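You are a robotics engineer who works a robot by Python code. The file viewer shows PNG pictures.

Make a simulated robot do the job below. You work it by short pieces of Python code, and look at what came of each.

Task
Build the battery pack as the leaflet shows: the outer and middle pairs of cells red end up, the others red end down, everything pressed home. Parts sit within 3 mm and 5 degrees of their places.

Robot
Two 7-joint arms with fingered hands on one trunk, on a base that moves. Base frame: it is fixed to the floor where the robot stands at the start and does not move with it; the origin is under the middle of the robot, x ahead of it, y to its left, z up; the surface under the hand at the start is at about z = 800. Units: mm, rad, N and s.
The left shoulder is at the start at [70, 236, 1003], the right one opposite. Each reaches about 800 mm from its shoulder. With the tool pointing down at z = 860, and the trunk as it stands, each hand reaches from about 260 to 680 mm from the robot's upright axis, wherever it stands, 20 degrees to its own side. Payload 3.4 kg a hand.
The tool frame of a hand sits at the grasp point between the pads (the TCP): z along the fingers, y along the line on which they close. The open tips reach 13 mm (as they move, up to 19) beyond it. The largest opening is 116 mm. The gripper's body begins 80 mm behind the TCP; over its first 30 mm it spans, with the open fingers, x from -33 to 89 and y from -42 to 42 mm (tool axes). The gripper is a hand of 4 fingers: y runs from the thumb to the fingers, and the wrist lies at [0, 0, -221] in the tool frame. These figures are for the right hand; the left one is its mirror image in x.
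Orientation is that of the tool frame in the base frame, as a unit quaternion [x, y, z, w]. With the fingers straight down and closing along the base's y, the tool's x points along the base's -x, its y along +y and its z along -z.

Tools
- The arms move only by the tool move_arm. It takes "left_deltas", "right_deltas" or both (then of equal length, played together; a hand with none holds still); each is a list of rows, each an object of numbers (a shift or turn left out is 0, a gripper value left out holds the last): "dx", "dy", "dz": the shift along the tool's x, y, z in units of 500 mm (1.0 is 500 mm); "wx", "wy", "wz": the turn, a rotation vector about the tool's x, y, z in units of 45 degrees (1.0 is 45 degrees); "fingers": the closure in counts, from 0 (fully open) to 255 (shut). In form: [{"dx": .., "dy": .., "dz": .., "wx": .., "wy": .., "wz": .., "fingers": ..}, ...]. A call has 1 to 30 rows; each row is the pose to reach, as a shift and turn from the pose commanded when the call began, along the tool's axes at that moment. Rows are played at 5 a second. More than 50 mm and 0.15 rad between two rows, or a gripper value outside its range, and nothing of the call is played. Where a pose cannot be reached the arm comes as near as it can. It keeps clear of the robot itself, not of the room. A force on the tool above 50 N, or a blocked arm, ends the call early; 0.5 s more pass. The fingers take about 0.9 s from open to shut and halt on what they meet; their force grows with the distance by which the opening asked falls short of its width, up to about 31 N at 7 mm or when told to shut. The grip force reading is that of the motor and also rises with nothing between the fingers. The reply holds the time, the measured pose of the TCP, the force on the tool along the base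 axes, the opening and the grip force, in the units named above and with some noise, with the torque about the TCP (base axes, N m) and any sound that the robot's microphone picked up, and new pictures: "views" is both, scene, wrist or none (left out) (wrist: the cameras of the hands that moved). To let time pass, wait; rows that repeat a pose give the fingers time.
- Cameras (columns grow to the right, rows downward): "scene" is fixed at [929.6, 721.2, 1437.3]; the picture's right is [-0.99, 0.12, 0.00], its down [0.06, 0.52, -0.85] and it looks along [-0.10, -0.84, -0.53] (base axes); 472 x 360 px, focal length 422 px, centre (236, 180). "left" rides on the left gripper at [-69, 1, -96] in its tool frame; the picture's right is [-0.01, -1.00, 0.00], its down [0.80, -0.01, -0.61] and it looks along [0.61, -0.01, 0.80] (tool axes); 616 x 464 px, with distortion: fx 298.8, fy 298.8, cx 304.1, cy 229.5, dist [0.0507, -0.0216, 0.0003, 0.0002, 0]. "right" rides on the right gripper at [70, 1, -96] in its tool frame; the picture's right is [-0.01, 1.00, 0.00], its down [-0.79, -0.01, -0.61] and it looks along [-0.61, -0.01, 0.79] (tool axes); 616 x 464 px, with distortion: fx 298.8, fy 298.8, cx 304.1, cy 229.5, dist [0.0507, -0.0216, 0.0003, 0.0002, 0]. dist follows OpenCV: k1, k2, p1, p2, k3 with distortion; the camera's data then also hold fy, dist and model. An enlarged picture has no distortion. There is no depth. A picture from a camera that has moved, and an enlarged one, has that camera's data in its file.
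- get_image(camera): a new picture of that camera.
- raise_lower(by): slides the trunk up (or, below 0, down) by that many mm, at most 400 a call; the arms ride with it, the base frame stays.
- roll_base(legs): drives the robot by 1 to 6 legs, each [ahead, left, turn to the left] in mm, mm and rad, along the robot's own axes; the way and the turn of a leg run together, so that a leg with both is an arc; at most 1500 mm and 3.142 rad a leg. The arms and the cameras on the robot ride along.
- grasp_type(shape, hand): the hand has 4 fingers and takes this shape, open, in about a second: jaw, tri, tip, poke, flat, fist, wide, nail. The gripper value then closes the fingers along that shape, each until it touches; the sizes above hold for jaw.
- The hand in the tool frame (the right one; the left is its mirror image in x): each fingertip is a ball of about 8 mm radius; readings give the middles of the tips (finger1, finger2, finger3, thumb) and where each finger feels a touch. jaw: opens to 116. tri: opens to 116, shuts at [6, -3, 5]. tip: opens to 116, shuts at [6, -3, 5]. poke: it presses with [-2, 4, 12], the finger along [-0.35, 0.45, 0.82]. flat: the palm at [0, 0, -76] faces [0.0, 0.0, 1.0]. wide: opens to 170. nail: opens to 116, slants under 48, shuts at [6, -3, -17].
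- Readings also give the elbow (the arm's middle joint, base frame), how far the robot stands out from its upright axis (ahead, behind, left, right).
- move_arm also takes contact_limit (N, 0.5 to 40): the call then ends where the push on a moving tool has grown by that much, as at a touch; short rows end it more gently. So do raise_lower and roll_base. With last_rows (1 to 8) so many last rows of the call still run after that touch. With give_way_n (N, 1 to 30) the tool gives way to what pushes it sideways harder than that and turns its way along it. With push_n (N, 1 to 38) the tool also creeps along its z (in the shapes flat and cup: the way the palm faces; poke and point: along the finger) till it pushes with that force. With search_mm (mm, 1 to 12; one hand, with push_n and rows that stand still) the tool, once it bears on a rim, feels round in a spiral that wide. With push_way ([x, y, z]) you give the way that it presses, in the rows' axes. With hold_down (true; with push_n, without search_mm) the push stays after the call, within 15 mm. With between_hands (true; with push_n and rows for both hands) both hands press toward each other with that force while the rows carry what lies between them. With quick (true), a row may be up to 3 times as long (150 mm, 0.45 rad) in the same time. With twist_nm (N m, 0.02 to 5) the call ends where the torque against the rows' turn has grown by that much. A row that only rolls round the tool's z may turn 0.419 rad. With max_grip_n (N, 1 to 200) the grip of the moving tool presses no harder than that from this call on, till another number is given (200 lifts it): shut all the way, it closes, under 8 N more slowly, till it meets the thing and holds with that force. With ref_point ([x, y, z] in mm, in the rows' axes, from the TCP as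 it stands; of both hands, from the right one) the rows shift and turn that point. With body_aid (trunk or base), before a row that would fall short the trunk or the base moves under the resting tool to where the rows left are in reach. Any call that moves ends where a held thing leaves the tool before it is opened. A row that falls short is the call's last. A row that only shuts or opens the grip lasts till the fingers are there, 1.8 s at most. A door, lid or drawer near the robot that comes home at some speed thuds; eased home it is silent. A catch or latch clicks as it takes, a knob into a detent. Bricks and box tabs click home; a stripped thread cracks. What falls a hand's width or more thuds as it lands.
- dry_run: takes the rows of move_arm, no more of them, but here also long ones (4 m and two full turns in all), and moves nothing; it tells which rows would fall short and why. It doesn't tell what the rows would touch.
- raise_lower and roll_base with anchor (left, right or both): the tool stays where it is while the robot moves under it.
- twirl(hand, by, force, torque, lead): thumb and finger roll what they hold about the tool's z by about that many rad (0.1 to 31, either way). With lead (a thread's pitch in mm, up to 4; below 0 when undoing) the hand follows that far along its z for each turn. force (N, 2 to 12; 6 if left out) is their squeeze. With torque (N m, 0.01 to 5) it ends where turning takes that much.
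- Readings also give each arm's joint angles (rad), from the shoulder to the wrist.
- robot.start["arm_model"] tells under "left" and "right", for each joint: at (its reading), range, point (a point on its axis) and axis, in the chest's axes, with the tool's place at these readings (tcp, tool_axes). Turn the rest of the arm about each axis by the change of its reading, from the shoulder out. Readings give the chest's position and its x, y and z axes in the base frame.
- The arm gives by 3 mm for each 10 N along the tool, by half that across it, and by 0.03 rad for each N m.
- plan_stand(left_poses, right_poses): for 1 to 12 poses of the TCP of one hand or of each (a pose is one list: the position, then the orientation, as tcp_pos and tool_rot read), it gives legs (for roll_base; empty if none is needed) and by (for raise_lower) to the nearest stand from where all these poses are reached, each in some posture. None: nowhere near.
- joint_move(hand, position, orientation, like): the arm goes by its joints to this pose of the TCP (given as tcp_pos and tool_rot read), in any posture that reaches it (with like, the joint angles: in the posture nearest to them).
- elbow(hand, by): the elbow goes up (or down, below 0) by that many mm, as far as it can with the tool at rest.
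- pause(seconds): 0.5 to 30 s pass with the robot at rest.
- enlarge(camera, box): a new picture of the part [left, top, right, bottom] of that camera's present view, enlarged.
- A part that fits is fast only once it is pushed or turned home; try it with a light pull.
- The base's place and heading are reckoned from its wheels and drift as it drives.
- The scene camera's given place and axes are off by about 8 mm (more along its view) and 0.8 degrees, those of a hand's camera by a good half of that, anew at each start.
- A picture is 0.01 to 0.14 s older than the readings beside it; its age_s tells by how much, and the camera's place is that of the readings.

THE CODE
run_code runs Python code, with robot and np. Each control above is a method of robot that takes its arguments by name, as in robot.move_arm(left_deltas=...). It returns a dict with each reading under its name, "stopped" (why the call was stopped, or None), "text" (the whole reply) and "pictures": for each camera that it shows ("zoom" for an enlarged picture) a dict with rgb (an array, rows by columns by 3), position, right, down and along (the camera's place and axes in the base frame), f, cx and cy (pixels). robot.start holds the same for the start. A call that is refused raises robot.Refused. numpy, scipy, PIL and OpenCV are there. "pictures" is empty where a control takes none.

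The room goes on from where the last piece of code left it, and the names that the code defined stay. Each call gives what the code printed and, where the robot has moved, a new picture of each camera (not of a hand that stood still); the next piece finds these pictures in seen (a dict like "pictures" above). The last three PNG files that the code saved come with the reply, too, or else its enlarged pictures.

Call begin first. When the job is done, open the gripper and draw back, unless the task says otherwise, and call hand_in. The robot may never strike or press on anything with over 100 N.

Request:
begin()

```text
The code runs in /workdir/runs/start0.
clock: 0.0
left_tcp_pos: [552.3, 185.9, 1063.1]
left_tool_rot: [0.0, 1.0, -0.001, -0.001]
left_ft_force: [0.1, 0.1, 0.1]
left_torque: [-0.01, 0.01, 0.01]
left_finger_gap: 116.0
left_finger_force: 0.0
left_shape: jaw
left_fingertips: [[-19.2, 65.6, 5.3], [19.2, 65.5, 5.1], [18.9, -66.6, 4.3], [-18.8, -66.1, 4.6]]
left_joint angles: [2.149, 0.304, -1.682, 0.752, -1.227, 2.011, -1.075]
left_elbow: [298.5, 289.3, 1149.6]
right_tcp_pos: [521.8, -215.8, 1123.5]
right_tool_rot: [0.0, 1.0, 0.0, 0.0]
right_ft_force: [-0.3, -0.8, 1.0]
right_torque: [0.0, 0.07, -0.01]
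right_finger_gap: 115.7
right_finger_force: 0.1
right_shape: jaw
right_fingertips: [[18.7, 65.6, 5.1], [-18.7, 66.0, 4.6], [-19.2, -65.5, 4.6], [18.8, -65.6, 4.3]]
right_joint angles: [2.438, 0.239, -2.241, 0.658, -0.756, 2.007, 1.885]
right_elbow: [257.5, -280.2, 1199.1]
trunk travel left (down, up): [-510.0, 430.0]
robot x, y, heading: [-1.3, -1.1, -0.003]
stands out: [648.0, 263.0, 356.0, 352.0]
chest position: [2.8, -0.6, 1003.3]
chest axes: [[1.0, 0.0, -0.0032], [0.0, 1.0, 0.0], [0.0032, 0.0, 1.0]]
at 0 s; pictures: scene, right, left
```

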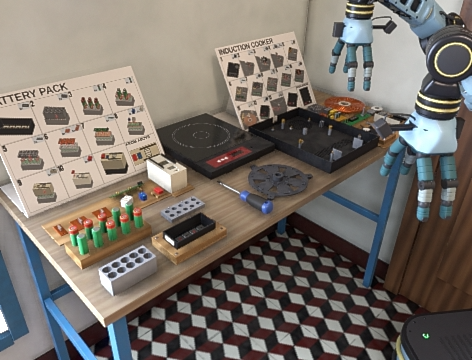

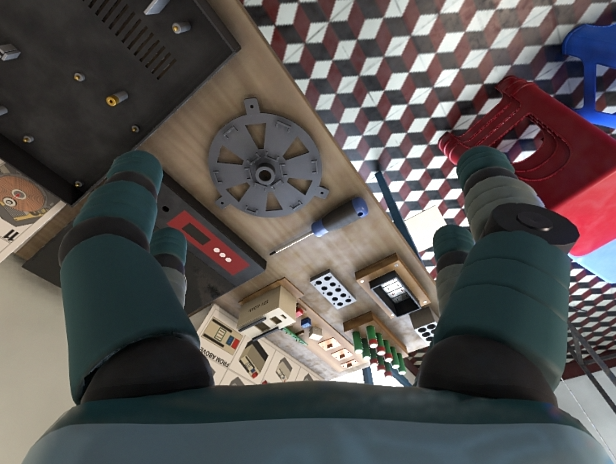

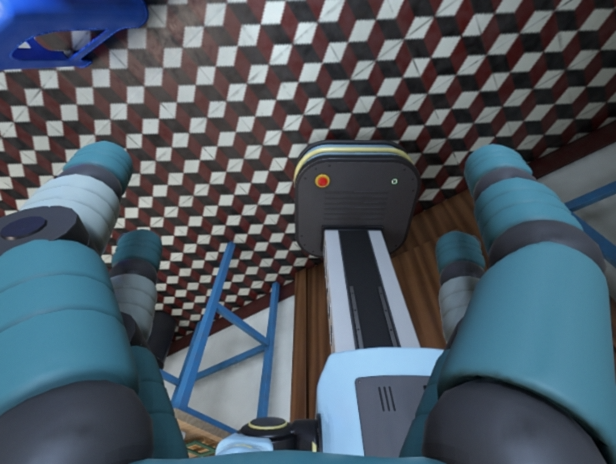

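```python
import numpy as np, cv2, os
from PIL import Image
print(robot.start.keys())
print(robot.start['text'])
def save(p,name):
    Image.fromarray(p['rgb'] if isinstance(p,dict) else p).save(name)
r=robot.enlarge(camera='scene',box=[0,60,170,220]); save(r['pictures']['zoom'],'a.png'); print(r['text'])
r=robot.enlarge(camera='scene',box=[30,150,240,310]); save(r['pictures']['zoom'],'b.png')
print({k:v for k,v in r['pictures']['zoom'].items() if k!='rgb'}, r['pictures']['zoom']['rgb'].shape)
for c,p in robot.start['pictures'].items(): print(c,{k:v for k,v in p.items() if k!='rgb'})
print(robot.start['arm_model'])
```

```text
dict_keys(['stopped', 'text', 'clock', 'left_tcp_pos', 'left_tool_rot', 'left_ft_force', 'left_torque', 'left_finger_gap', 'left_finger_force', 'left_shape', 'left_fingertips', 'left_joint angles', 'left_elbow', 'right_tcp_pos', 'right_tool_rot', 'right_ft_force', 'right_torque', 'right_finger_gap', 'right_finger_force', 'right_shape', 'right_fingertips', 'right_joint angles', 'right_elbow', 'trunk travel left (down, up)', 'robot x, y, heading', 'stands out', 'chest position', 'chest axes', 'pictures', 'arm_model'])
clock: 0.0
left_tcp_pos: [552.3, 185.9, 1063.1]
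left_tool_rot: [0.0, 1.0, -0.001, -0.001]
left_ft_force: [0.1, 0.1, 0.1]
left_torque: [-0.01, 0.01, 0.01]
left_finger_gap: 116.0
left_finger_force: 0.0
left_shape: jaw
left_fingertips: [[-19.2, 65.6, 5.3], [19.2, 65.5, 5.1], [18.9, -66.6, 4.3], [-18.8, -66.1, 4.6]]
left_joint angles: [2.149, 0.304, -1.682, 0.752, -1.227, 2.011, -1.075]
left_elbow: [298.5, 289.3, 1149.6]
right_tcp_pos: [521.8, -215.8, 1123.5]
right_tool_rot: [0.0, 1.0, 0.0, 0.0]
right_ft_force: [-0.3, -0.8, 1.0]
right_torque: [0.0, 0.07, -0.01]
right_finger_gap: 115.7
right_finger_force: 0.1
right_shape: jaw
right_fingertips: [[18.7, 65.6, 5.1], [-18.7, 66.0, 4.6], [-19.2, -65.5, 4.6], [18.8, -65.6, 4.3]]
right_joint angles: [2.438, 0.239, -2.241, 0.658, -0.756, 2.007, 1.885]
right_elbow: [257.5, -280.2, 1199.1]
trunk travel left (down, up): [-510.0, 430.0]
robot x, y, heading: [-1.3, -1.1, -0.003]
stands out: [648.0, 263.0, 356.0, 352.0]
chest position: [2.8, -0.6, 1003.3]
chest axes: [[1.0, 0.0, -0.0032], [0.0, 1.0, 0.0], [0.0032, 0.0, 1.0]]
2.25 times; it has an f, cx and cy of its own
{'position': array([ 929.6,  721.2, 1437.3]), 'right': array([-0.9926,  0.1211,  0.    ]), 'down': array([ 0.0637,  0.5223, -0.8504]), 'along': array([-0.103 , -0.8441, -0.5261]), 'f': 948.7, 'cx': 463.0, 'cy': 67.6, 'age_s': 0.049} (360, 472, 3)
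scene {'position': array([ 929.6,  721.2, 1437.3]), 'right': array([-0.9926,  0.1211,  0.    ]), 'down': array([ 0.0637,  0.5223, -0.8504]), 'along': array([-0.103 , -0.8441, -0.5261]), 'f': 422.1, 'cx': 236.0, 'cy': 180.0, 'age_s': 0.049}
right {'position': array([ 454.1, -215.6, 1219. ]), 'right': array([ 1.12e-02,  1.00e+00, -8.00e-04]), 'down': array([ 0.7946, -0.0084,  0.6071]), 'along': array([ 0.6071, -0.0075, -0.7946]), 'f': 298.8, 'cx': 304.1, 'cy': 229.5, 'fy': 298.8, 'dist': array([ 0.0507, -0.0216,  0.0003,  0.0002,  0.    ]), 'model': 'radial', 'age_s': 0.049}
left {'position': array([ 621.8,  187. , 1158.3]), 'right': array([ 9.4e-03, -1.0e+00,  4.0e-04]), 'down': array([-0.7946, -0.0072,  0.607 ]), 'along': array([-0.607 , -0.0061, -0.7946]), 'f': 298.8, 'cx': 304.1, 'cy': 229.5, 'fy': 298.8, 'dist': array([ 0.0507, -0.0216,  0.0003,  0.0002,  0.    ]), 'model': 'radial', 'age_s': 0.021}
{'left': {'at': [2.14798, 0.30334, -1.68197, 0.75276, -1.22714, 2.01027, -1.07477], 'range': [[-1.15192, 2.96706], [-0.40143, 2.56563], [-2.56563, 2.56563], [0.03491, 2.51327], [-2.86234, 2.86234], [-2.00713, 2.00713], [-3.00197, 3.00197]], 'point': [[66.7, 169.2, 0.3], [66.7, 236.1, 0.3], [132.2, 260.6, 43.2], [293.9, 290.6, 145.4], [380.1, 274.5, 196.0], [544.0, 185.7, 284.7], [544.3, 185.7, 229.7]], 'axis': [[0.0, -1.0, 0.0], [-0.5484, 0.0, 0.8362], [-0.7981, -0.2988, -0.5233], [0.5172, 0.1059, -0.8493], [-0.7938, 0.4304, -0.4298], [0.4756, 0.8797, 0.0026], [-0.0054, 0.0, 1.0]], 'slides': [False, False, False, False, False, False, False], 'tcp': [545.2, 185.7, 63.2], 'tool_axes': [[-1.0, -0.0004, -0.0054], [-0.0004, 1.0, 0.0], [0.0054, 0.0, -1.0]]}, 'right': {'at': [2.43735, 0.23841, -2.24048, 0.65816, -0.75573, 2.00783, 1.88443], 'range': [[-1.15192, 2.96706], [-0.40143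, 2.56563], [-2.56563, 2.56563], [0.03491, 2.51327], [-2.86234, 2.86234], [-2.00713, 2.00713], [-3.00197, 3.00197]], 'point': [[66.7, -169.2, 0.3], [66.7, -236.1, 0.3], [118.2, -255.4, 61.3], [255.2, -278.8, 196.0], [336.1, -273.1, 256.6], [513.4, -215.5, 345.1], [513.8, -215.5, 290.1]], 'axis': [[0.0, -1.0, 0.0], [0.7643, 0.0, -0.6449], [0.6267, -0.2361, 0.7426], [-0.5046, 0.6032, 0.6176], [0.859, 0.2793, 0.4291], [-0.308, 0.9514, -0.0026], [0.007, -0.0004, -1.0]], 'slides': [False, False, False, False, False, False, False], 'tcp': [514.9, -215.6, 123.7], 'tool_axes': [[-1.0, 0.0005, -0.007], [0.0005, 1.0, -0.0004], [0.007, -0.0004, -1.0]]}}
at 0 s; pictures: a.png, b.png
```

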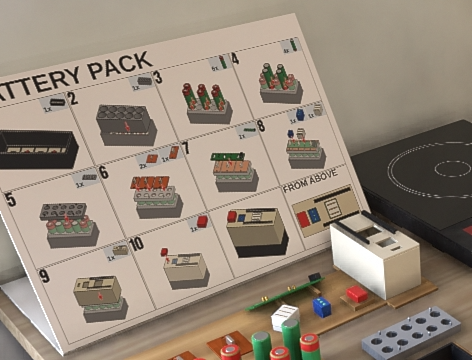

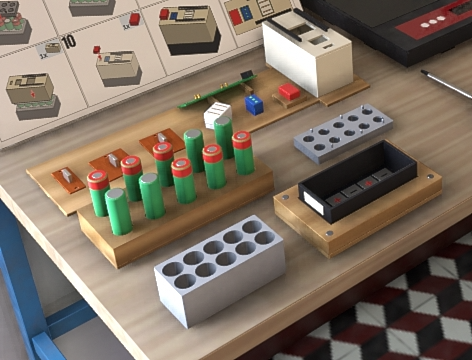

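```python
def zoom(cam,box,name=None):
    r=robot.enlarge(camera=cam,box=[float(b) for b in box]); p=r['pictures']['zoom']
    if name: save(p,name)
    return p
def mosaic(ims,cols,name):
    h=max(i.shape[0] for i in ims); w=max(i.shape[1] for i in ims)
    rows=(len(ims)+cols-1)//cols
    M=np.zeros((rows*h,cols*w,3),np.uint8)
    for k,i in enumerate(ims):
        M[(k//cols)*h:(k//cols)*h+i.shape[0],(k%cols)*w:(k%cols)*w+i.shape[1]]=i
    save(M,name)
ims=[]
for y in (70,120,165):
    for x in (0,75):
        ims.append(zoom('scene',[x,y,x+79,y+60])['rgb'])
mosaic(ims,2,'a.png')
ims=[]
for b in ([40,195,119,255],[100,165,179,225],[135,140,214,200],[150,190,229,250],[85,240,164,300],[145,205,230,270]):
    ims.append(zoom('scene',b)['rgb'])
mosaic(ims,2,'b.png')
```

```text
at 0 s; pictures: a.png, b.png
```

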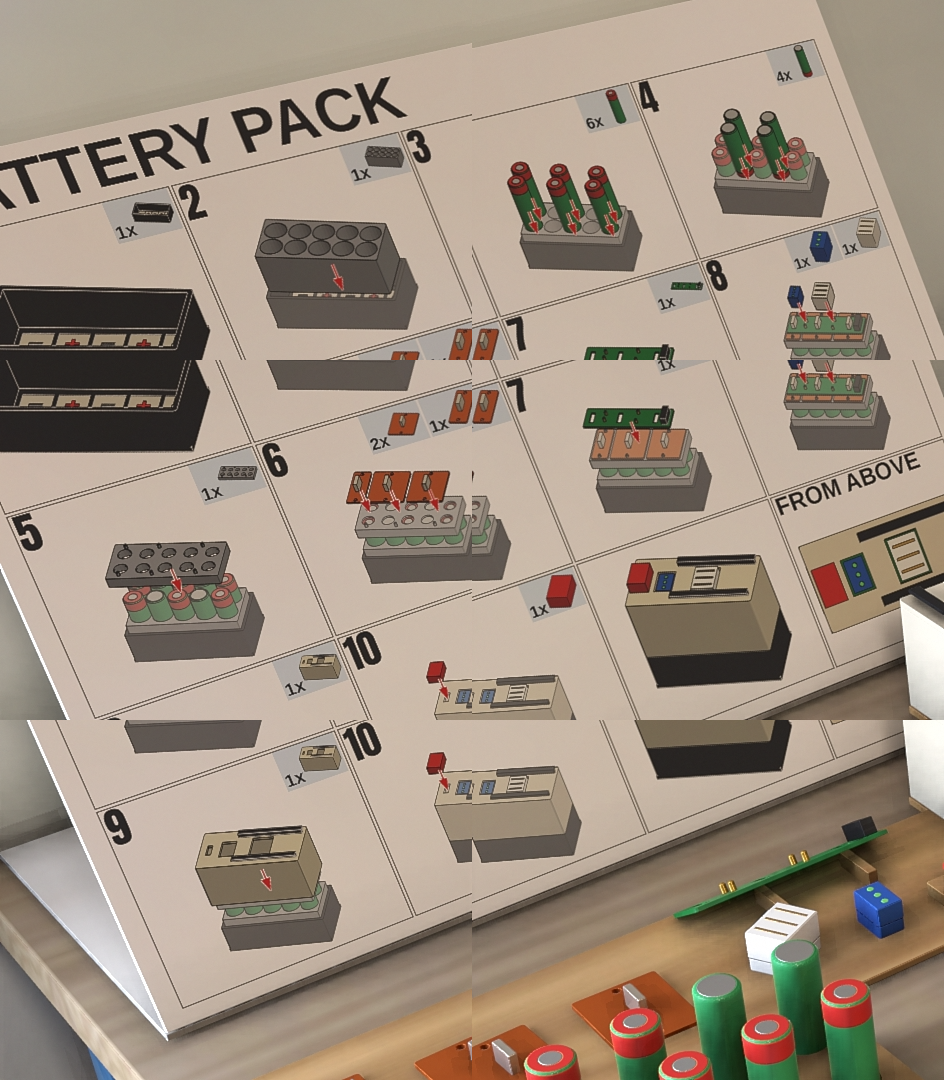

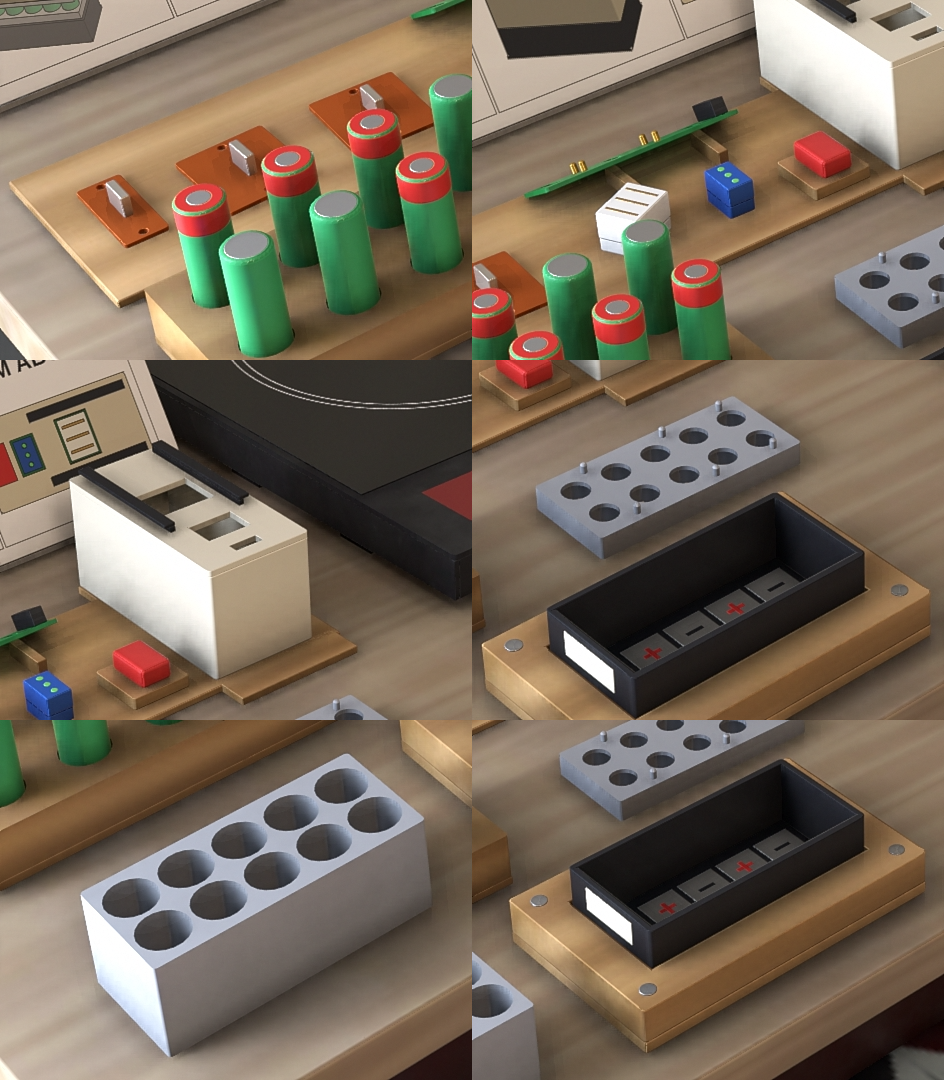

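```python
def ray(p,u,v):
    if 'dist' in p and p.get('dist') is not None:
        K=np.array([[p['f'],0,p['cx']],[0,p.get('fy',p['f']),p['cy']],[0,0,1.]])
        x,y=cv2.undistortPoints(np.array([[[u,v]]],float),K,np.array(p['dist'],float))[0,0]
    else:
        x=(u-p['cx'])/p['f']; y=(v-p['cy'])/p['f']
    d=np.array(p['along'])+x*np.array(p['right'])+y*np.array(p['down'])
    return np.array(p['position'],float), d/np.linalg.norm(d)
def bp(p,u,v,z):
    o,d=ray(p,u,v); return o+d*(z-o[2])/d[2]
def proj(p,X):
    X=np.atleast_2d(np.array(X,float))-p['position']
    z=X@p['along']; x=X@p['right']/z; y=X@p['down']/z
    if 'dist' in p and p.get('dist') is not None:
        k1,k2,p1,p2,k3=p['dist']; r2=x*x+y*y; s=1+k1*r2+k2*r2**2+k3*r2**3
        x,y=x*s+2*p1*x*y+p2*(r2+2*x*x), y*s+p1*(r2+2*y*y)+2*p2*x*y
    return np.stack([p['cx']+p['f']*x,p['cy']+p.get('fy',p['f'])*y],1)
S0=robot.start['pictures']['scene']
for n,(u,v,z) in dict(corner=(106,319,800),edge=(250,232,800),edge2=(380,152,800),backcorner=(0,190,800),holder=(128,263,845),tray=(190,224,835),spacer=(182,207,810),rack=(108,225,870),cover=(166,163,865),leafL=(28,219,800),leafR=(162,160,800),sd=(245,196,810),narrow=(60,230,805),red=(158,190,815)).items():
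    print(n,bp(S0,u,v,z).round(0))
R0=robot.start['pictures']['right']
for n,(u,v,z) in dict(e1=(300,75,800),e2=(420,260,800),tray=(394,292,835),spacer=(333,288,810),sd=(318,228,810)).items():
    print(n,bp(R0,u,v,z).round(0))
save(cv2.resize(S0['rgb'],None,fx=2,fy=2,interpolation=cv2.INTER_CUBIC),'a.png')
save(cv2.resize(R0['rgb'],None,fx=2,fy=2,interpolation=cv2.INTER_CUBIC),'b.png')
```

```text
corner [1106.  160.  800.]
edge [800. -62. 800.]
edge2 [ 325. -415.  800.]
backcorner [1459. -328.  800.]
holder [1069.   61.  845.]
tray [941. -65. 835.]
spacer [ 960. -172.  810.]
rack [1118.  -38.  870.]
cover [ 998. -309.  865.]
leafL [1343. -180.  800.]
leafR [1019. -446.  800.]
sd [ 793. -202.  810.]
narrow [1251. -119.  805.]
red [1023. -252.  815.]
e1 [ 530. -222.  800.]
e2 [849.  -0. 800.]
tray [899. -49. 835.]
spacer [ 916. -163.  810.]
sd [ 764. -196.  810.]
at 0 s; pictures: a.png, b.png
```

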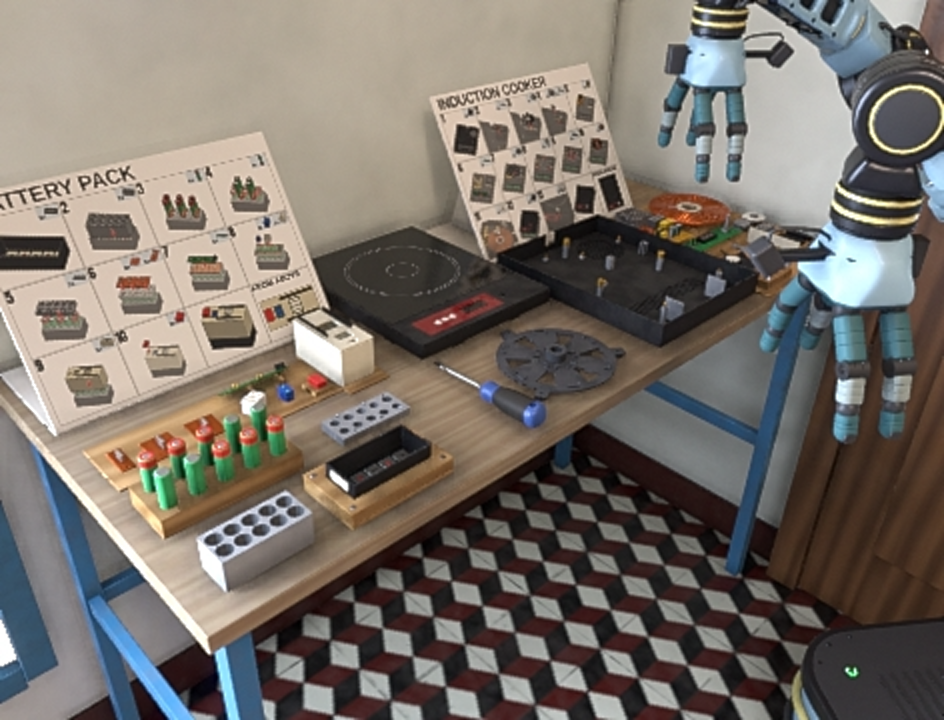

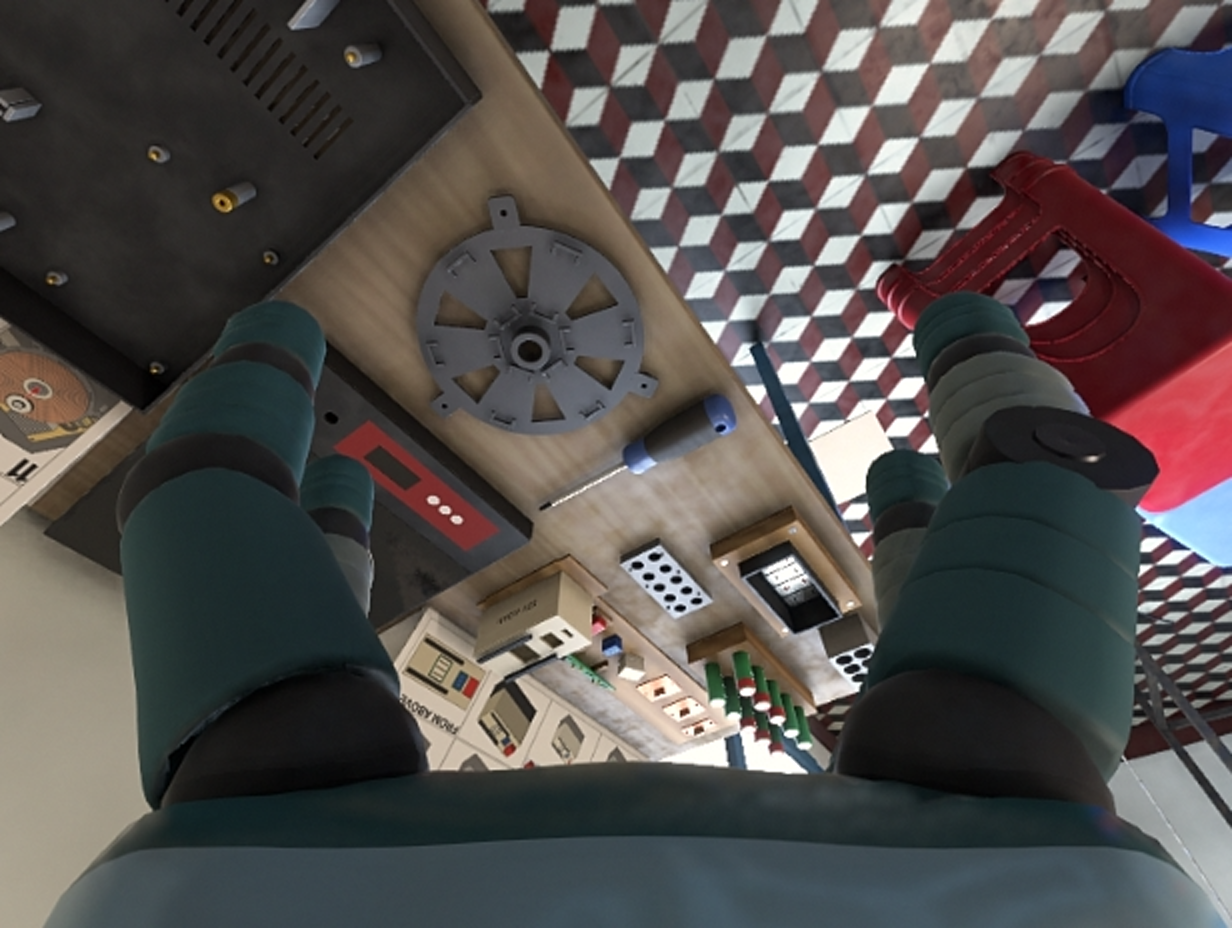

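```python
from scipy.spatial.transform import Rotation as Rot, Slerp
import time
ST=dict(robot.start)
def upd(r):
    for k,v in r.items():
        if k not in('pictures',): ST[k]=v
    return r
def pose(h): return np.array(ST[h+'_tcp_pos'],float), Rot.from_quat(ST[h+'_tool_rot'])
def Rdown(yaw):
    # tool z down; tool x points along heading 'yaw' (deg) in base frame
    c,s=np.cos(np.radians(yaw)),np.sin(np.radians(yaw))
    return Rot.from_matrix(np.array([[c,s,0],[s,-c,0],[0,0,-1]]))
def row(dp,rv,f=None):
    d=dict(dx=float(dp[0]/500),dy=float(dp[1]/500),dz=float(dp[2]/500),wx=float(rv[0]/(np.pi/4)),wy=float(rv[1]/(np.pi/4)),wz=float(rv[2]/(np.pi/4)))
    if f is not None: d['fingers']=float(f)
    return d
def rows_to(h,P=None,R=None,step=30,astep=0.12,f=None,hold=0,rv=None):
    p0,R0=pose(h)
    P=p0 if P is None else np.array(P,float)
    dp=R0.inv().apply(P-p0)
    if rv is None: rv=np.zeros(3) if R is None else (R0.inv()*R).as_rotvec()
    n=int(max(1,np.ceil(np.linalg.norm(dp)/step),np.ceil(np.linalg.norm(rv)/astep)))
    n=min(n,30-hold)
    rows=[row(dp*k/n,np.array(rv)*k/n,f) for k in range(1,n+1)]
    return rows+[rows[-1]]*hold
def brief(r,h):
    print('  ',h,'t',r['clock'],'p',r[h+'_tcp_pos'],'q',r[h+'_tool_rot'],'F',r[h+'_ft_force'],'gap',r[h+'_finger_gap'],'gf',r[h+'_finger_force'],'STOP:' if r['stopped'] else '',r['stopped'] or '')
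    known=set(ST.keys())
def mv(h,rows,quiet=False,**kw):
    r=upd(robot.move_arm(**{h+'_deltas':rows},**kw))
    if not quiet: brief(r,h)
    return r
def goto(h,P=None,R=None,step=30,astep=0.12,f=None,hold=0,rv=None,quiet=False,**kw):
    return mv(h,rows_to(h,P,R,step,astep,f,hold,rv),quiet=quiet,**kw)
rows=rows_to('left',[500,230,1063],rv=[0,0,-np.pi],astep=0.14)
print(robot.dry_run(left_deltas=rows)['text'])
r=mv('left',rows); print(r['text'])
```

```text
every row is in reach
left fingertips at the last pose, as now bent (base frame): [[479.0, 164.0, 1058.0], [517.0, 164.0, 1058.0], [517.0, 296.0, 1058.0], [479.0, 296.0, 1058.0]]
   left t 5.8 p [498.7, 229.0, 1061.9] q [1.0, -0.001, 0.0, -0.002] F [-0.4, 0.4, 0.6] gap 116.0 gf 0.2  
clock: 5.8
left_tcp_pos: [498.7, 229.0, 1061.9]
left_tool_rot: [1.0, -0.001, 0.0, -0.002]
left_ft_force: [-0.4, 0.4, 0.6]
left_torque: [0.01, 0.01, 0.0]
left_finger_gap: 116.0
left_finger_force: 0.2
left_shape: jaw
left_fingertips: [[-19.2, 65.6, 5.3], [19.2, 65.5, 5.1], [18.9, -66.6, 4.3], [-18.8, -66.1, 4.6]]
left_joint angles: [2.45, 0.55, -2.082, 1.19, -0.906, 1.852, 2.112]
left_elbow: [237.1, 358.8, 1182.5]
right_tcp_pos: [521.5, -215.3, 1123.3]
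right_tool_rot: [0.0, 1.0, 0.0, 0.0]
right_ft_force: [-0.3, -0.2, 0.2]
right_torque: [0.01, -0.04, 0.02]
right_finger_gap: 115.7
right_finger_force: 0.1
right_shape: jaw
right_fingertips: [[18.7, 65.6, 5.1], [-18.7, 66.0, 4.6], [-19.2, -65.5, 4.6], [18.8, -65.6, 4.3]]
right_joint angles: [2.436, 0.236, -2.241, 0.653, -0.756, 2.011, 1.883]
right_elbow: [255.8, -277.9, 1198.7]
left joints allow a turn about the tool's z of: [5.061, -1.047]
trunk travel left (down, up): [-510.0, 430.0]
robot x, y, heading: [-1.3, -1.1, -0.003]
stands out: [568.0, 263.0, 434.0, 351.0]
chest position: [2.5, -0.4, 1002.8]
chest axes: [[1.0, 0.0, -0.003], [0.0, 1.0, -0.0002], [0.003, 0.0002, 1.0]]
at 6 s; pictures: scene, left
```

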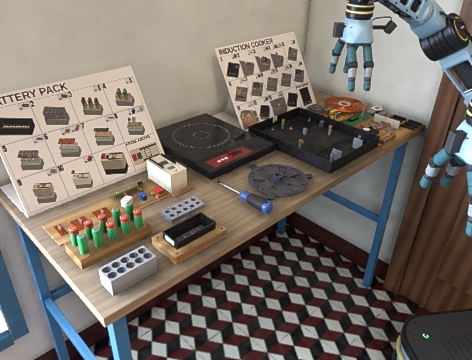

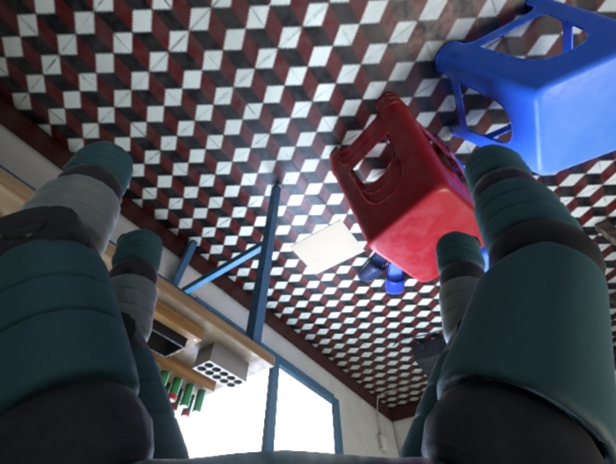

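```python
L1=seen['left']; L0=robot.start['pictures']['left']
def tri(obs):
    A=np.zeros((3,3)); b=np.zeros(3); rs=[]
    for p,u,v in obs:
        o,d=ray(p,u,v); M=np.eye(3)-np.outer(d,d); A+=M; b+=M@o; rs.append((M,o))
    X=np.linalg.solve(A,b); return X,[round(float(np.linalg.norm(M@(X-o))),2) for M,o in rs]
for n,(u,v,z) in dict(red1=(335,152,0),red2=(388,95,0),blue1=(440,55,0),blue2=(455,130,0),leg=(279,184,0),legb=(193,243,0),corner=(274,359,800),edge=(150,283,800),edge2=(10,175,800),redtop=(372,250,450),redtop2=(425,282,450)).items():
    print(n,bp(L1,u,v,z).round(0))
for z in (100,250,330):
  print(z,[bp(L0,u,v,z).round(0)[:2] for u,v in [(296,170),(420,175),(355,141),(300,255),(405,250)]])
print(tri([(L1,219,372),(R0,433,333)]))
save(zoom('left',[130,280,300,420]),'a.png')
save(zoom('right',[280,240,450,390]),'b.png')
```

```text
red1 [919. 362.   0.]
red2 [705. 537.   0.]
blue1 [582. 686.   0.]
blue2 [831. 816.   0.]
leg [1066.  128.    0.]
legb [1404. -317.    0.]
corner [1066.  168.  800.]
edge [819. -31. 800.]
edge2 [ 615. -146.  800.]
redtop [1051.  449.  450.]
redtop2 [1195.  650.  450.]
100 [array([102., 213.]), array([  84., -269.]), array([218.,  -2.]), array([-340.,  197.]), array([-303., -294.])]
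250 [array([176., 209.]), array([ 160., -204.]), array([275.,  25.]), array([-203.,  196.]), array([-172., -226.])]
330 [array([215., 207.]), array([ 201., -170.]), array([306.,  39.]), array([-131.,  195.]), array([-102., -189.])]
(array([1038.49461777,   58.77224177,  836.4644956 ]), [5.21, 5.21])
at 6 s; pictures: a.png, b.png
```

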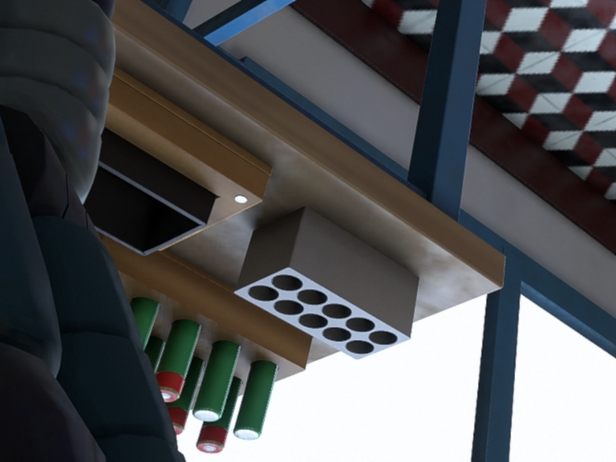

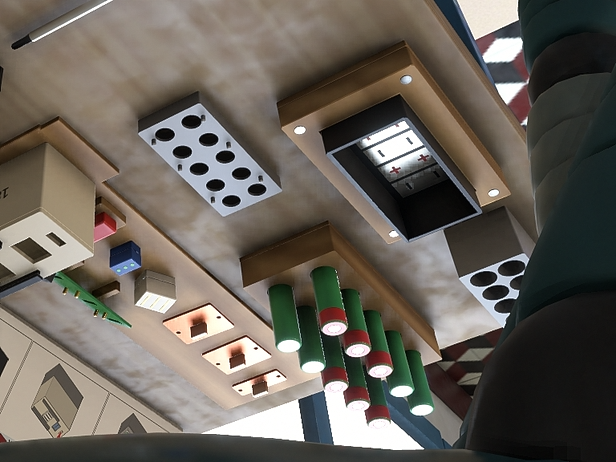

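```python
r=upd(robot.roll_base(legs=[[400,0,0],[0,0,-0.95],[0,270,0]])); print(r['text'])
```

```text
clock: 13.0
left_tcp_pos: [1101.6, -100.0, 1061.4]
left_tool_rot: [0.892, -0.452, 0.001, 0.0]
left_ft_force: [0.1, 0.3, 0.0]
left_torque: [0.02, -0.01, -0.01]
left_finger_gap: 116.0
left_finger_force: 0.1
left_shape: jaw
left_fingertips: [[-19.2, 65.6, 5.3], [19.2, 65.5, 5.1], [18.9, -66.6, 4.3], [-18.8, -66.1, 4.6]]
left_joint angles: [2.45, 0.55, -2.082, 1.19, -0.908, 1.852, 2.11]
left_elbow: [1049.6, 186.2, 1182.2]
right_tcp_pos: [757.8, -383.0, 1123.7]
right_tool_rot: [0.451, 0.892, -0.001, -0.001]
right_ft_force: [1.3, 0.3, 0.2]
right_torque: [0.0, 0.03, 0.02]
right_finger_gap: 115.7
right_finger_force: 0.0
right_shape: jaw
right_fingertips: [[18.7, 65.6, 5.1], [-18.7, 66.0, 4.6], [-19.2, -65.5, 4.6], [18.8, -65.6, 4.3]]
right_joint angles: [2.435, 0.234, -2.241, 0.648, -0.756, 2.012, 1.88]
right_elbow: [553.5, -209.4, 1197.3]
trunk travel left (down, up): [-509.0, 431.0]
robot x, y, heading: [617.6, 166.6, -0.937]
stands out: [568.0, 263.0, 434.0, 349.0]
chest position: [623.0, 163.4, 1001.6]
chest axes: [[0.5923, -0.8057, -0.003], [0.8057, 0.5924, -0.0009], [0.0025, -0.0019, 1.0]]
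at 13 s; pictures: scene, right, left
```

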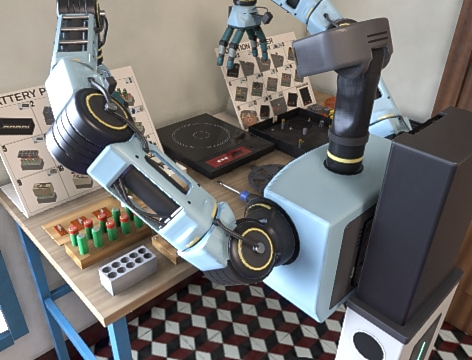

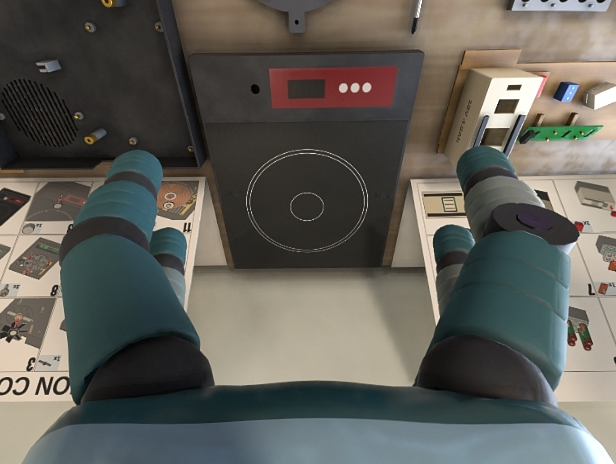

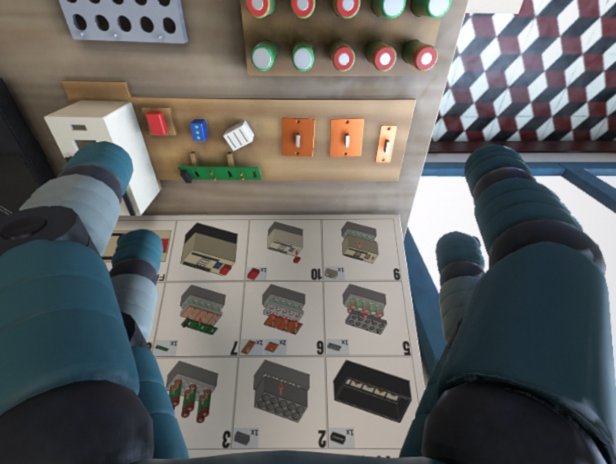

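```python
def rot180(p): return np.ascontiguousarray((p['rgb'] if isinstance(p,dict) else p)[::-1,::-1])
def zb(cam,u,v,k=6):
    W,H=(616,464) if cam!='scene' else (472,360)
    w,h=W/k,H/k
    l=min(max(u-w/2,0),W-w); t=min(max(v-h/2,0),H-h)
    return zoom(cam,[l,t,l+w,t+h])
mosaic([rot180(zb('left',u,v)) for u,v in [(372,390),(282,388),(200,388),(366,312)]],2,'a.png')
mosaic([rot180(zb('left',u,v)) for u,v in [(284,315),(200,315),(360,250),(285,250)]],2,'b.png')
mosaic([rot180(zb('left',u,v)) for u,v in [(205,250),(200,150),(325,140),(375,140)]],2,'c.png')
```

```text
at 13 s; pictures: a.png, b.png, c.png
```

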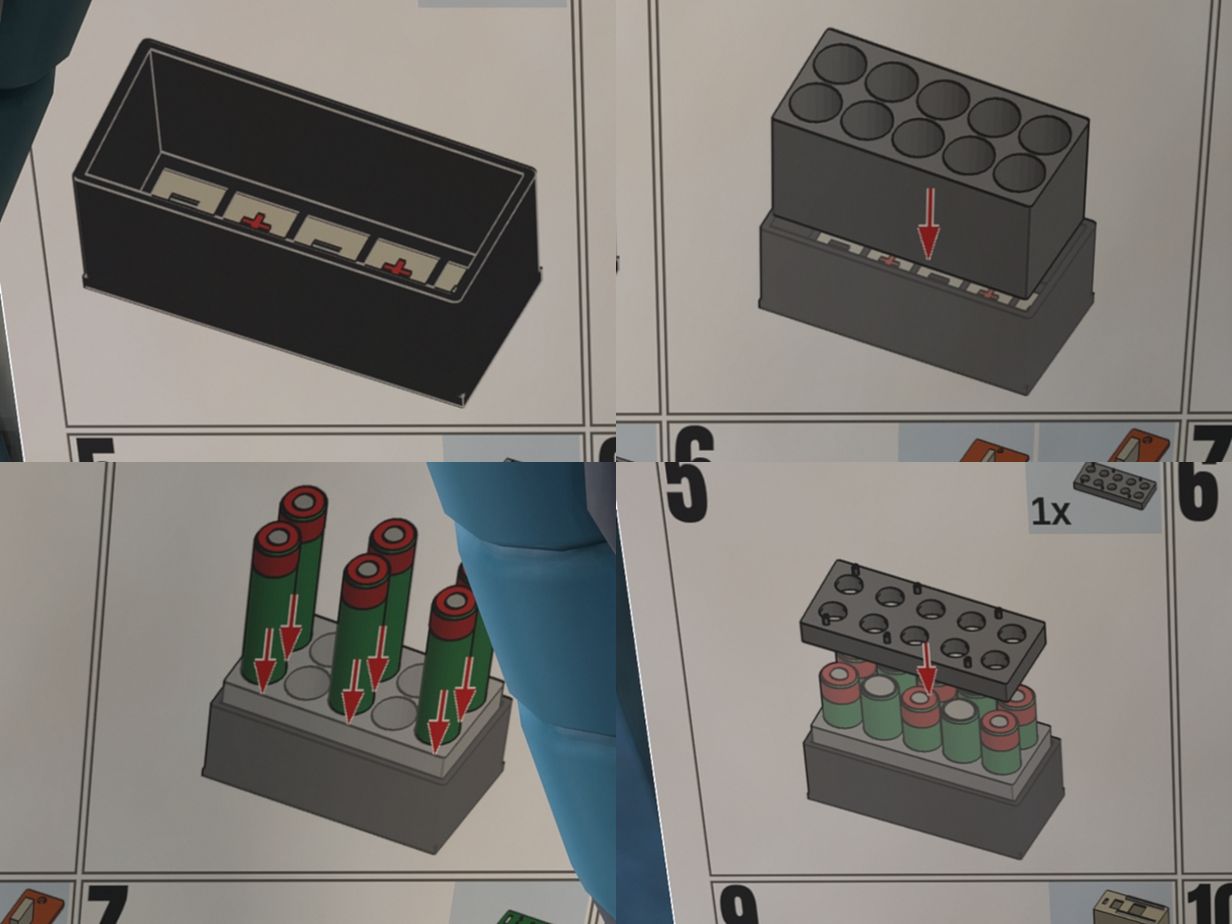

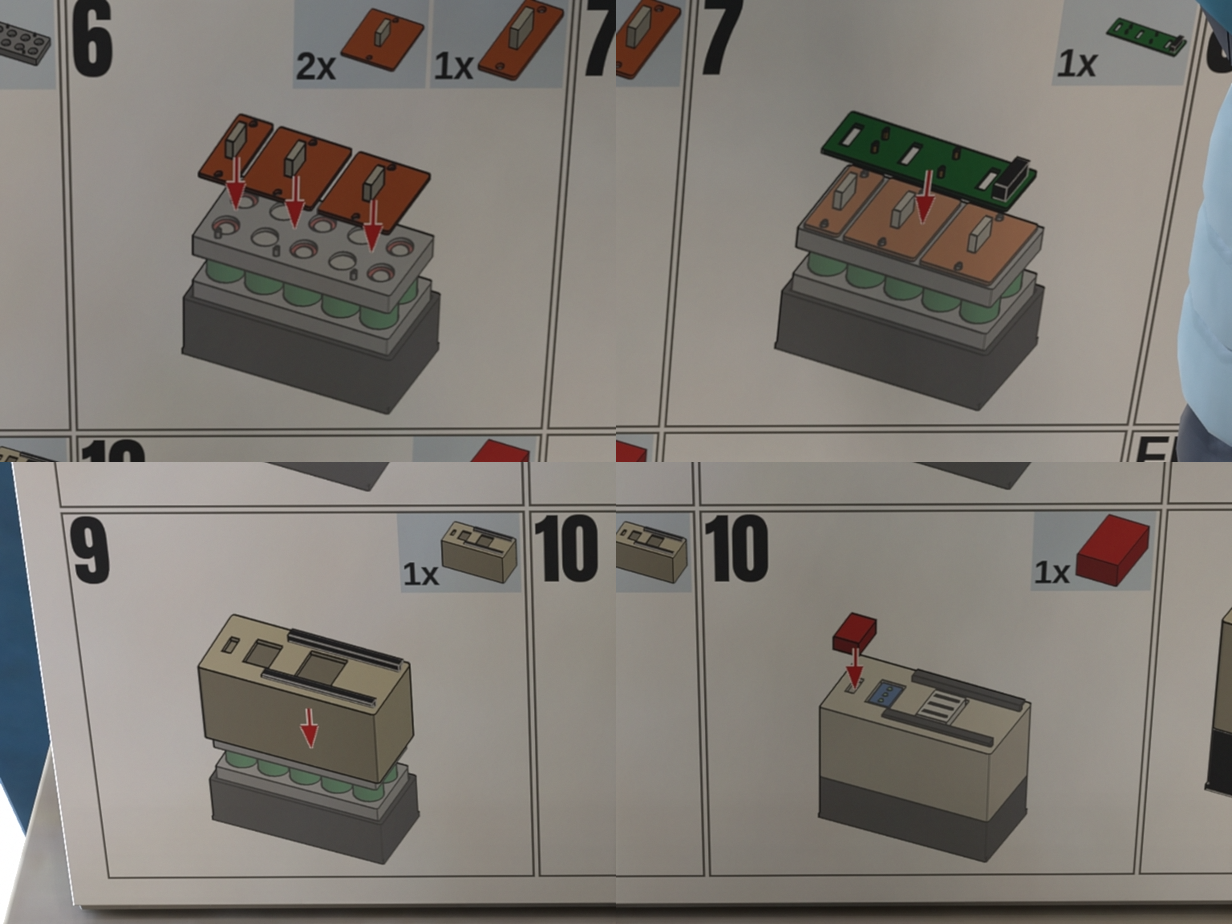

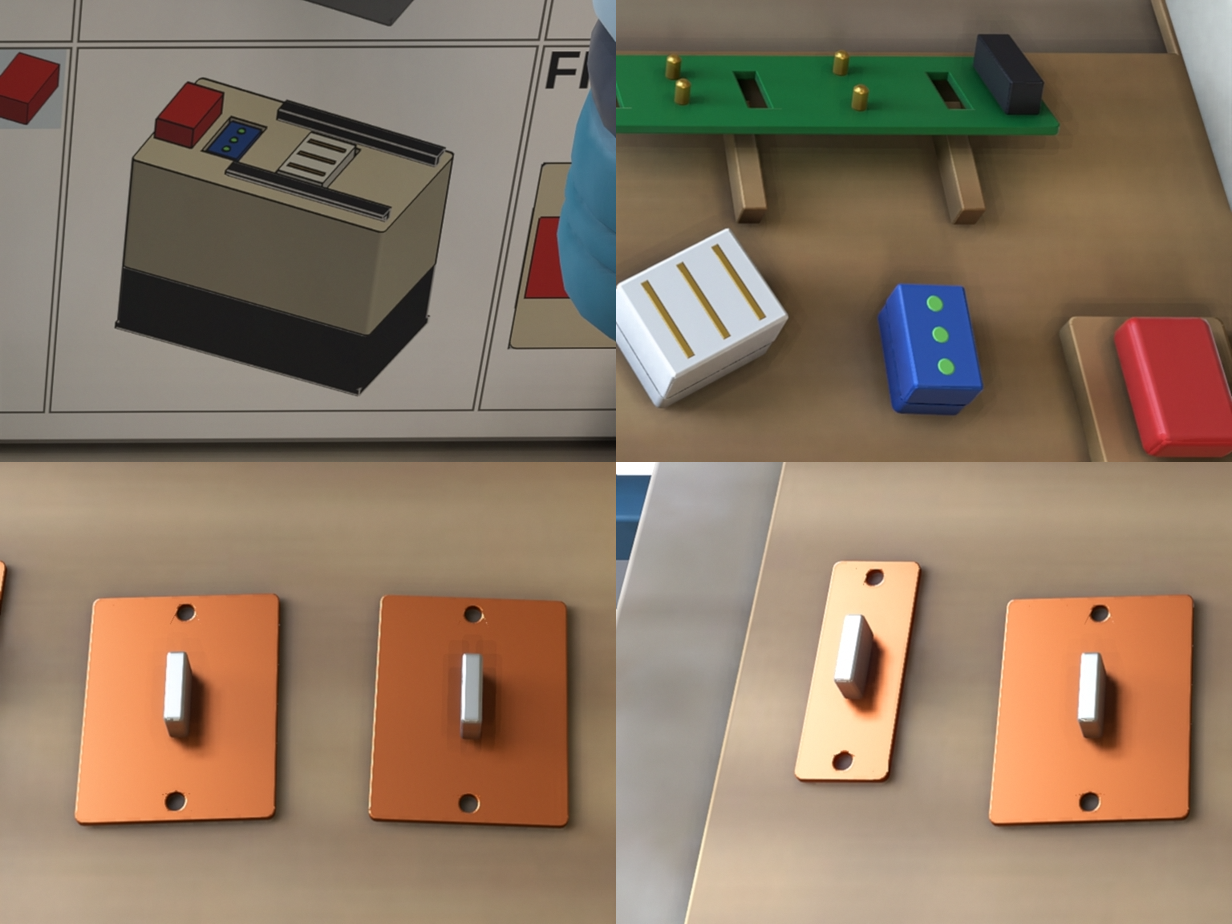

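```python
W0=np.array([617.6,166.6,0.]); WR=Rot.from_euler('z',-0.937)
def toW(p): return WR.inv().apply(np.array(p,float)-W0)
def toB(p): return WR.apply(np.array(p,float))+W0
def pose(h): return toW(ST[h+'_tcp_pos']), WR.inv()*Rot.from_quat(ST[h+'_tool_rot'])
def force(h,r=None): return WR.inv().apply((r or ST)[h+'_ft_force'])
def torque(h,r=None): return WR.inv().apply((r or ST)[h+'_torque'])
def picW(p):
    q=dict(p); q['position']=toW(p['position'])
    for k in('right','down','along'): q[k]=WR.inv().apply(p[k])
    return q
def RH(h,yaw=0,pitch=0,roll=0):
    # yaw 0: camera behind the hand (towards the robot), closing along Y. pitch>0: fingers point forward/outward (away from camera side)
    base=Rdown(0 if h=='left' else 180)
    return Rot.from_euler('z',yaw,degrees=True)*Rot.from_euler('y',-pitch,degrees=True)*Rot.from_euler('x',roll,degrees=True)*base
def ypr(h,R=None):
    R=pose(h)[1] if R is None else R
    e=(R*Rdown(0 if h=='left' else 180).inv()).as_euler('ZYX',degrees=True); return np.array([e[0],-e[1],e[2]])
np.set_printoptions(precision=2,suppress=True,linewidth=160)
STD=set(ST.keys())
def brief(r,h):
    p,R=pose(h)
    print('  ',h[0].upper(),'t',r['clock'],'p',p.round(1),'ypr',ypr(h).round(2),'F',force(h).round(1),'gap',r[h+'_finger_gap'],'gf',r[h+'_finger_force'],('STOP: '+str(r['stopped'])) if r['stopped'] else '')
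    for l in r['text'].split('\n'):
        k=l.split(':')[0]
        if k not in STD and 'joints allow' not in l and l.strip(): print('     >',l)
for h in('left','right'): brief(ST,h)
L2=picW(seen['left']); R2=picW(seen['right'])
for n,(u,v,z) in dict(narrow=(385,146,812),w1=(346,139,812),w2=(298,138,812),white=(238,136,815),blue=(198,130,815),red=(156,122,820),board=(220,173,812),cell=(343,58,870),leaf=(300,215,800)).items(): print(n,bp(L2,u,v,z))
print(toW([905,-50,835]),toW([1038,59,840]))
print(tri([(L2,198,130),(R2,568,93)]),tri([(L2,238,136),(R2,602,97)]))
```

```text
   L t 13.0 p [ 501.5  232.1 1061.4] ypr [-0.06  0.1   0.05] F [-0.2  0.3  0. ] gap 116.0 gf 0.1 
   R t 13.0 p [ 525.9 -212.5 1123.7] ypr [ 0.04 -0.05 -0.15] F [0.5 1.2 0.2] gap 115.7 gf 0.0 
narrow [569.39 330.13 812.  ]
w1 [560.98 282.95 812.  ]
w2 [560.07 226.53 812.  ]
white [557.28 157.24 815.  ]
blue [551.02 112.82 815.  ]
red [541.23  70.7  820.  ]
board [606.02 127.74 812.  ]
cell [470.84 265.28 870.  ]
leaf [678.12 228.63 800.  ]
[344.73 103.31 835.  ] [335.67 275.03 840.  ]
(array([553.47, 112.84, 815.19]), [2.39, 2.39]) (array([559.23, 157.3 , 815.1 ]), [1.87, 1.87])
at 13 s; pictures: none, as the robot has not moved
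```

```python
def dry(h,P=None,R=None,**kw):
    return robot.dry_run(**{h+'_deltas':rows_to(h,P,R,**kw)})['text'].split('\n')
print(dry('left',[340,190,1010],RH('left')))
print(dry('right',[380,-120,1040],RH('right')))
goto('left',[340,190,1010],RH('left'))
r=goto('right',[380,-120,1040],RH('right'))
print(ST['left_joint angles'],ST['right_joint angles'])
def shot(h): return picW(robot.get_image(camera=h)['pictures'][h])
def big(p,name,k=2): save(cv2.resize(rot180(p),None,fx=k,fy=k,interpolation=cv2.INTER_CUBIC),name)
L3=shot('left'); big(L3,'a.png')
```

```text
['every row is in reach', 'left fingertips at the last pose, as now bent (base frame): [[907.0, -19.0, 1006.0], [930.0, -50.0, 1006.0], [1036.0, 28.0, 1006.0], [1014.0, 59.0, 1006.0]]']
['every row is in reach', 'right fingertips at the last pose, as now bent (base frame): [[786.0, -156.0, 1035.0], [808.0, -186.0, 1035.0], [702.0, -264.0, 1035.0], [679.0, -234.0, 1035.0]]']
   L t 14.8 p [ 340.   189.4 1011.9] ypr [-0.21  0.31  0.16] F [-0.3  0.9  0.3] gap 116.0 gf 0.0 
   R t 17.2 p [ 378.6 -120.6 1039.6] ypr [ 0.04 -0.    0.  ] F [-0.6  0.2  0.1] gap 115.7 gf 0.1 
[2.704, 0.89, -2.039, 2.033, -0.784, 1.709, 2.599] [2.698, 0.559, -2.082, 1.749, -0.658, 1.639, 2.538]
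at 17 s; pictures: scene, right, left, a.png
```

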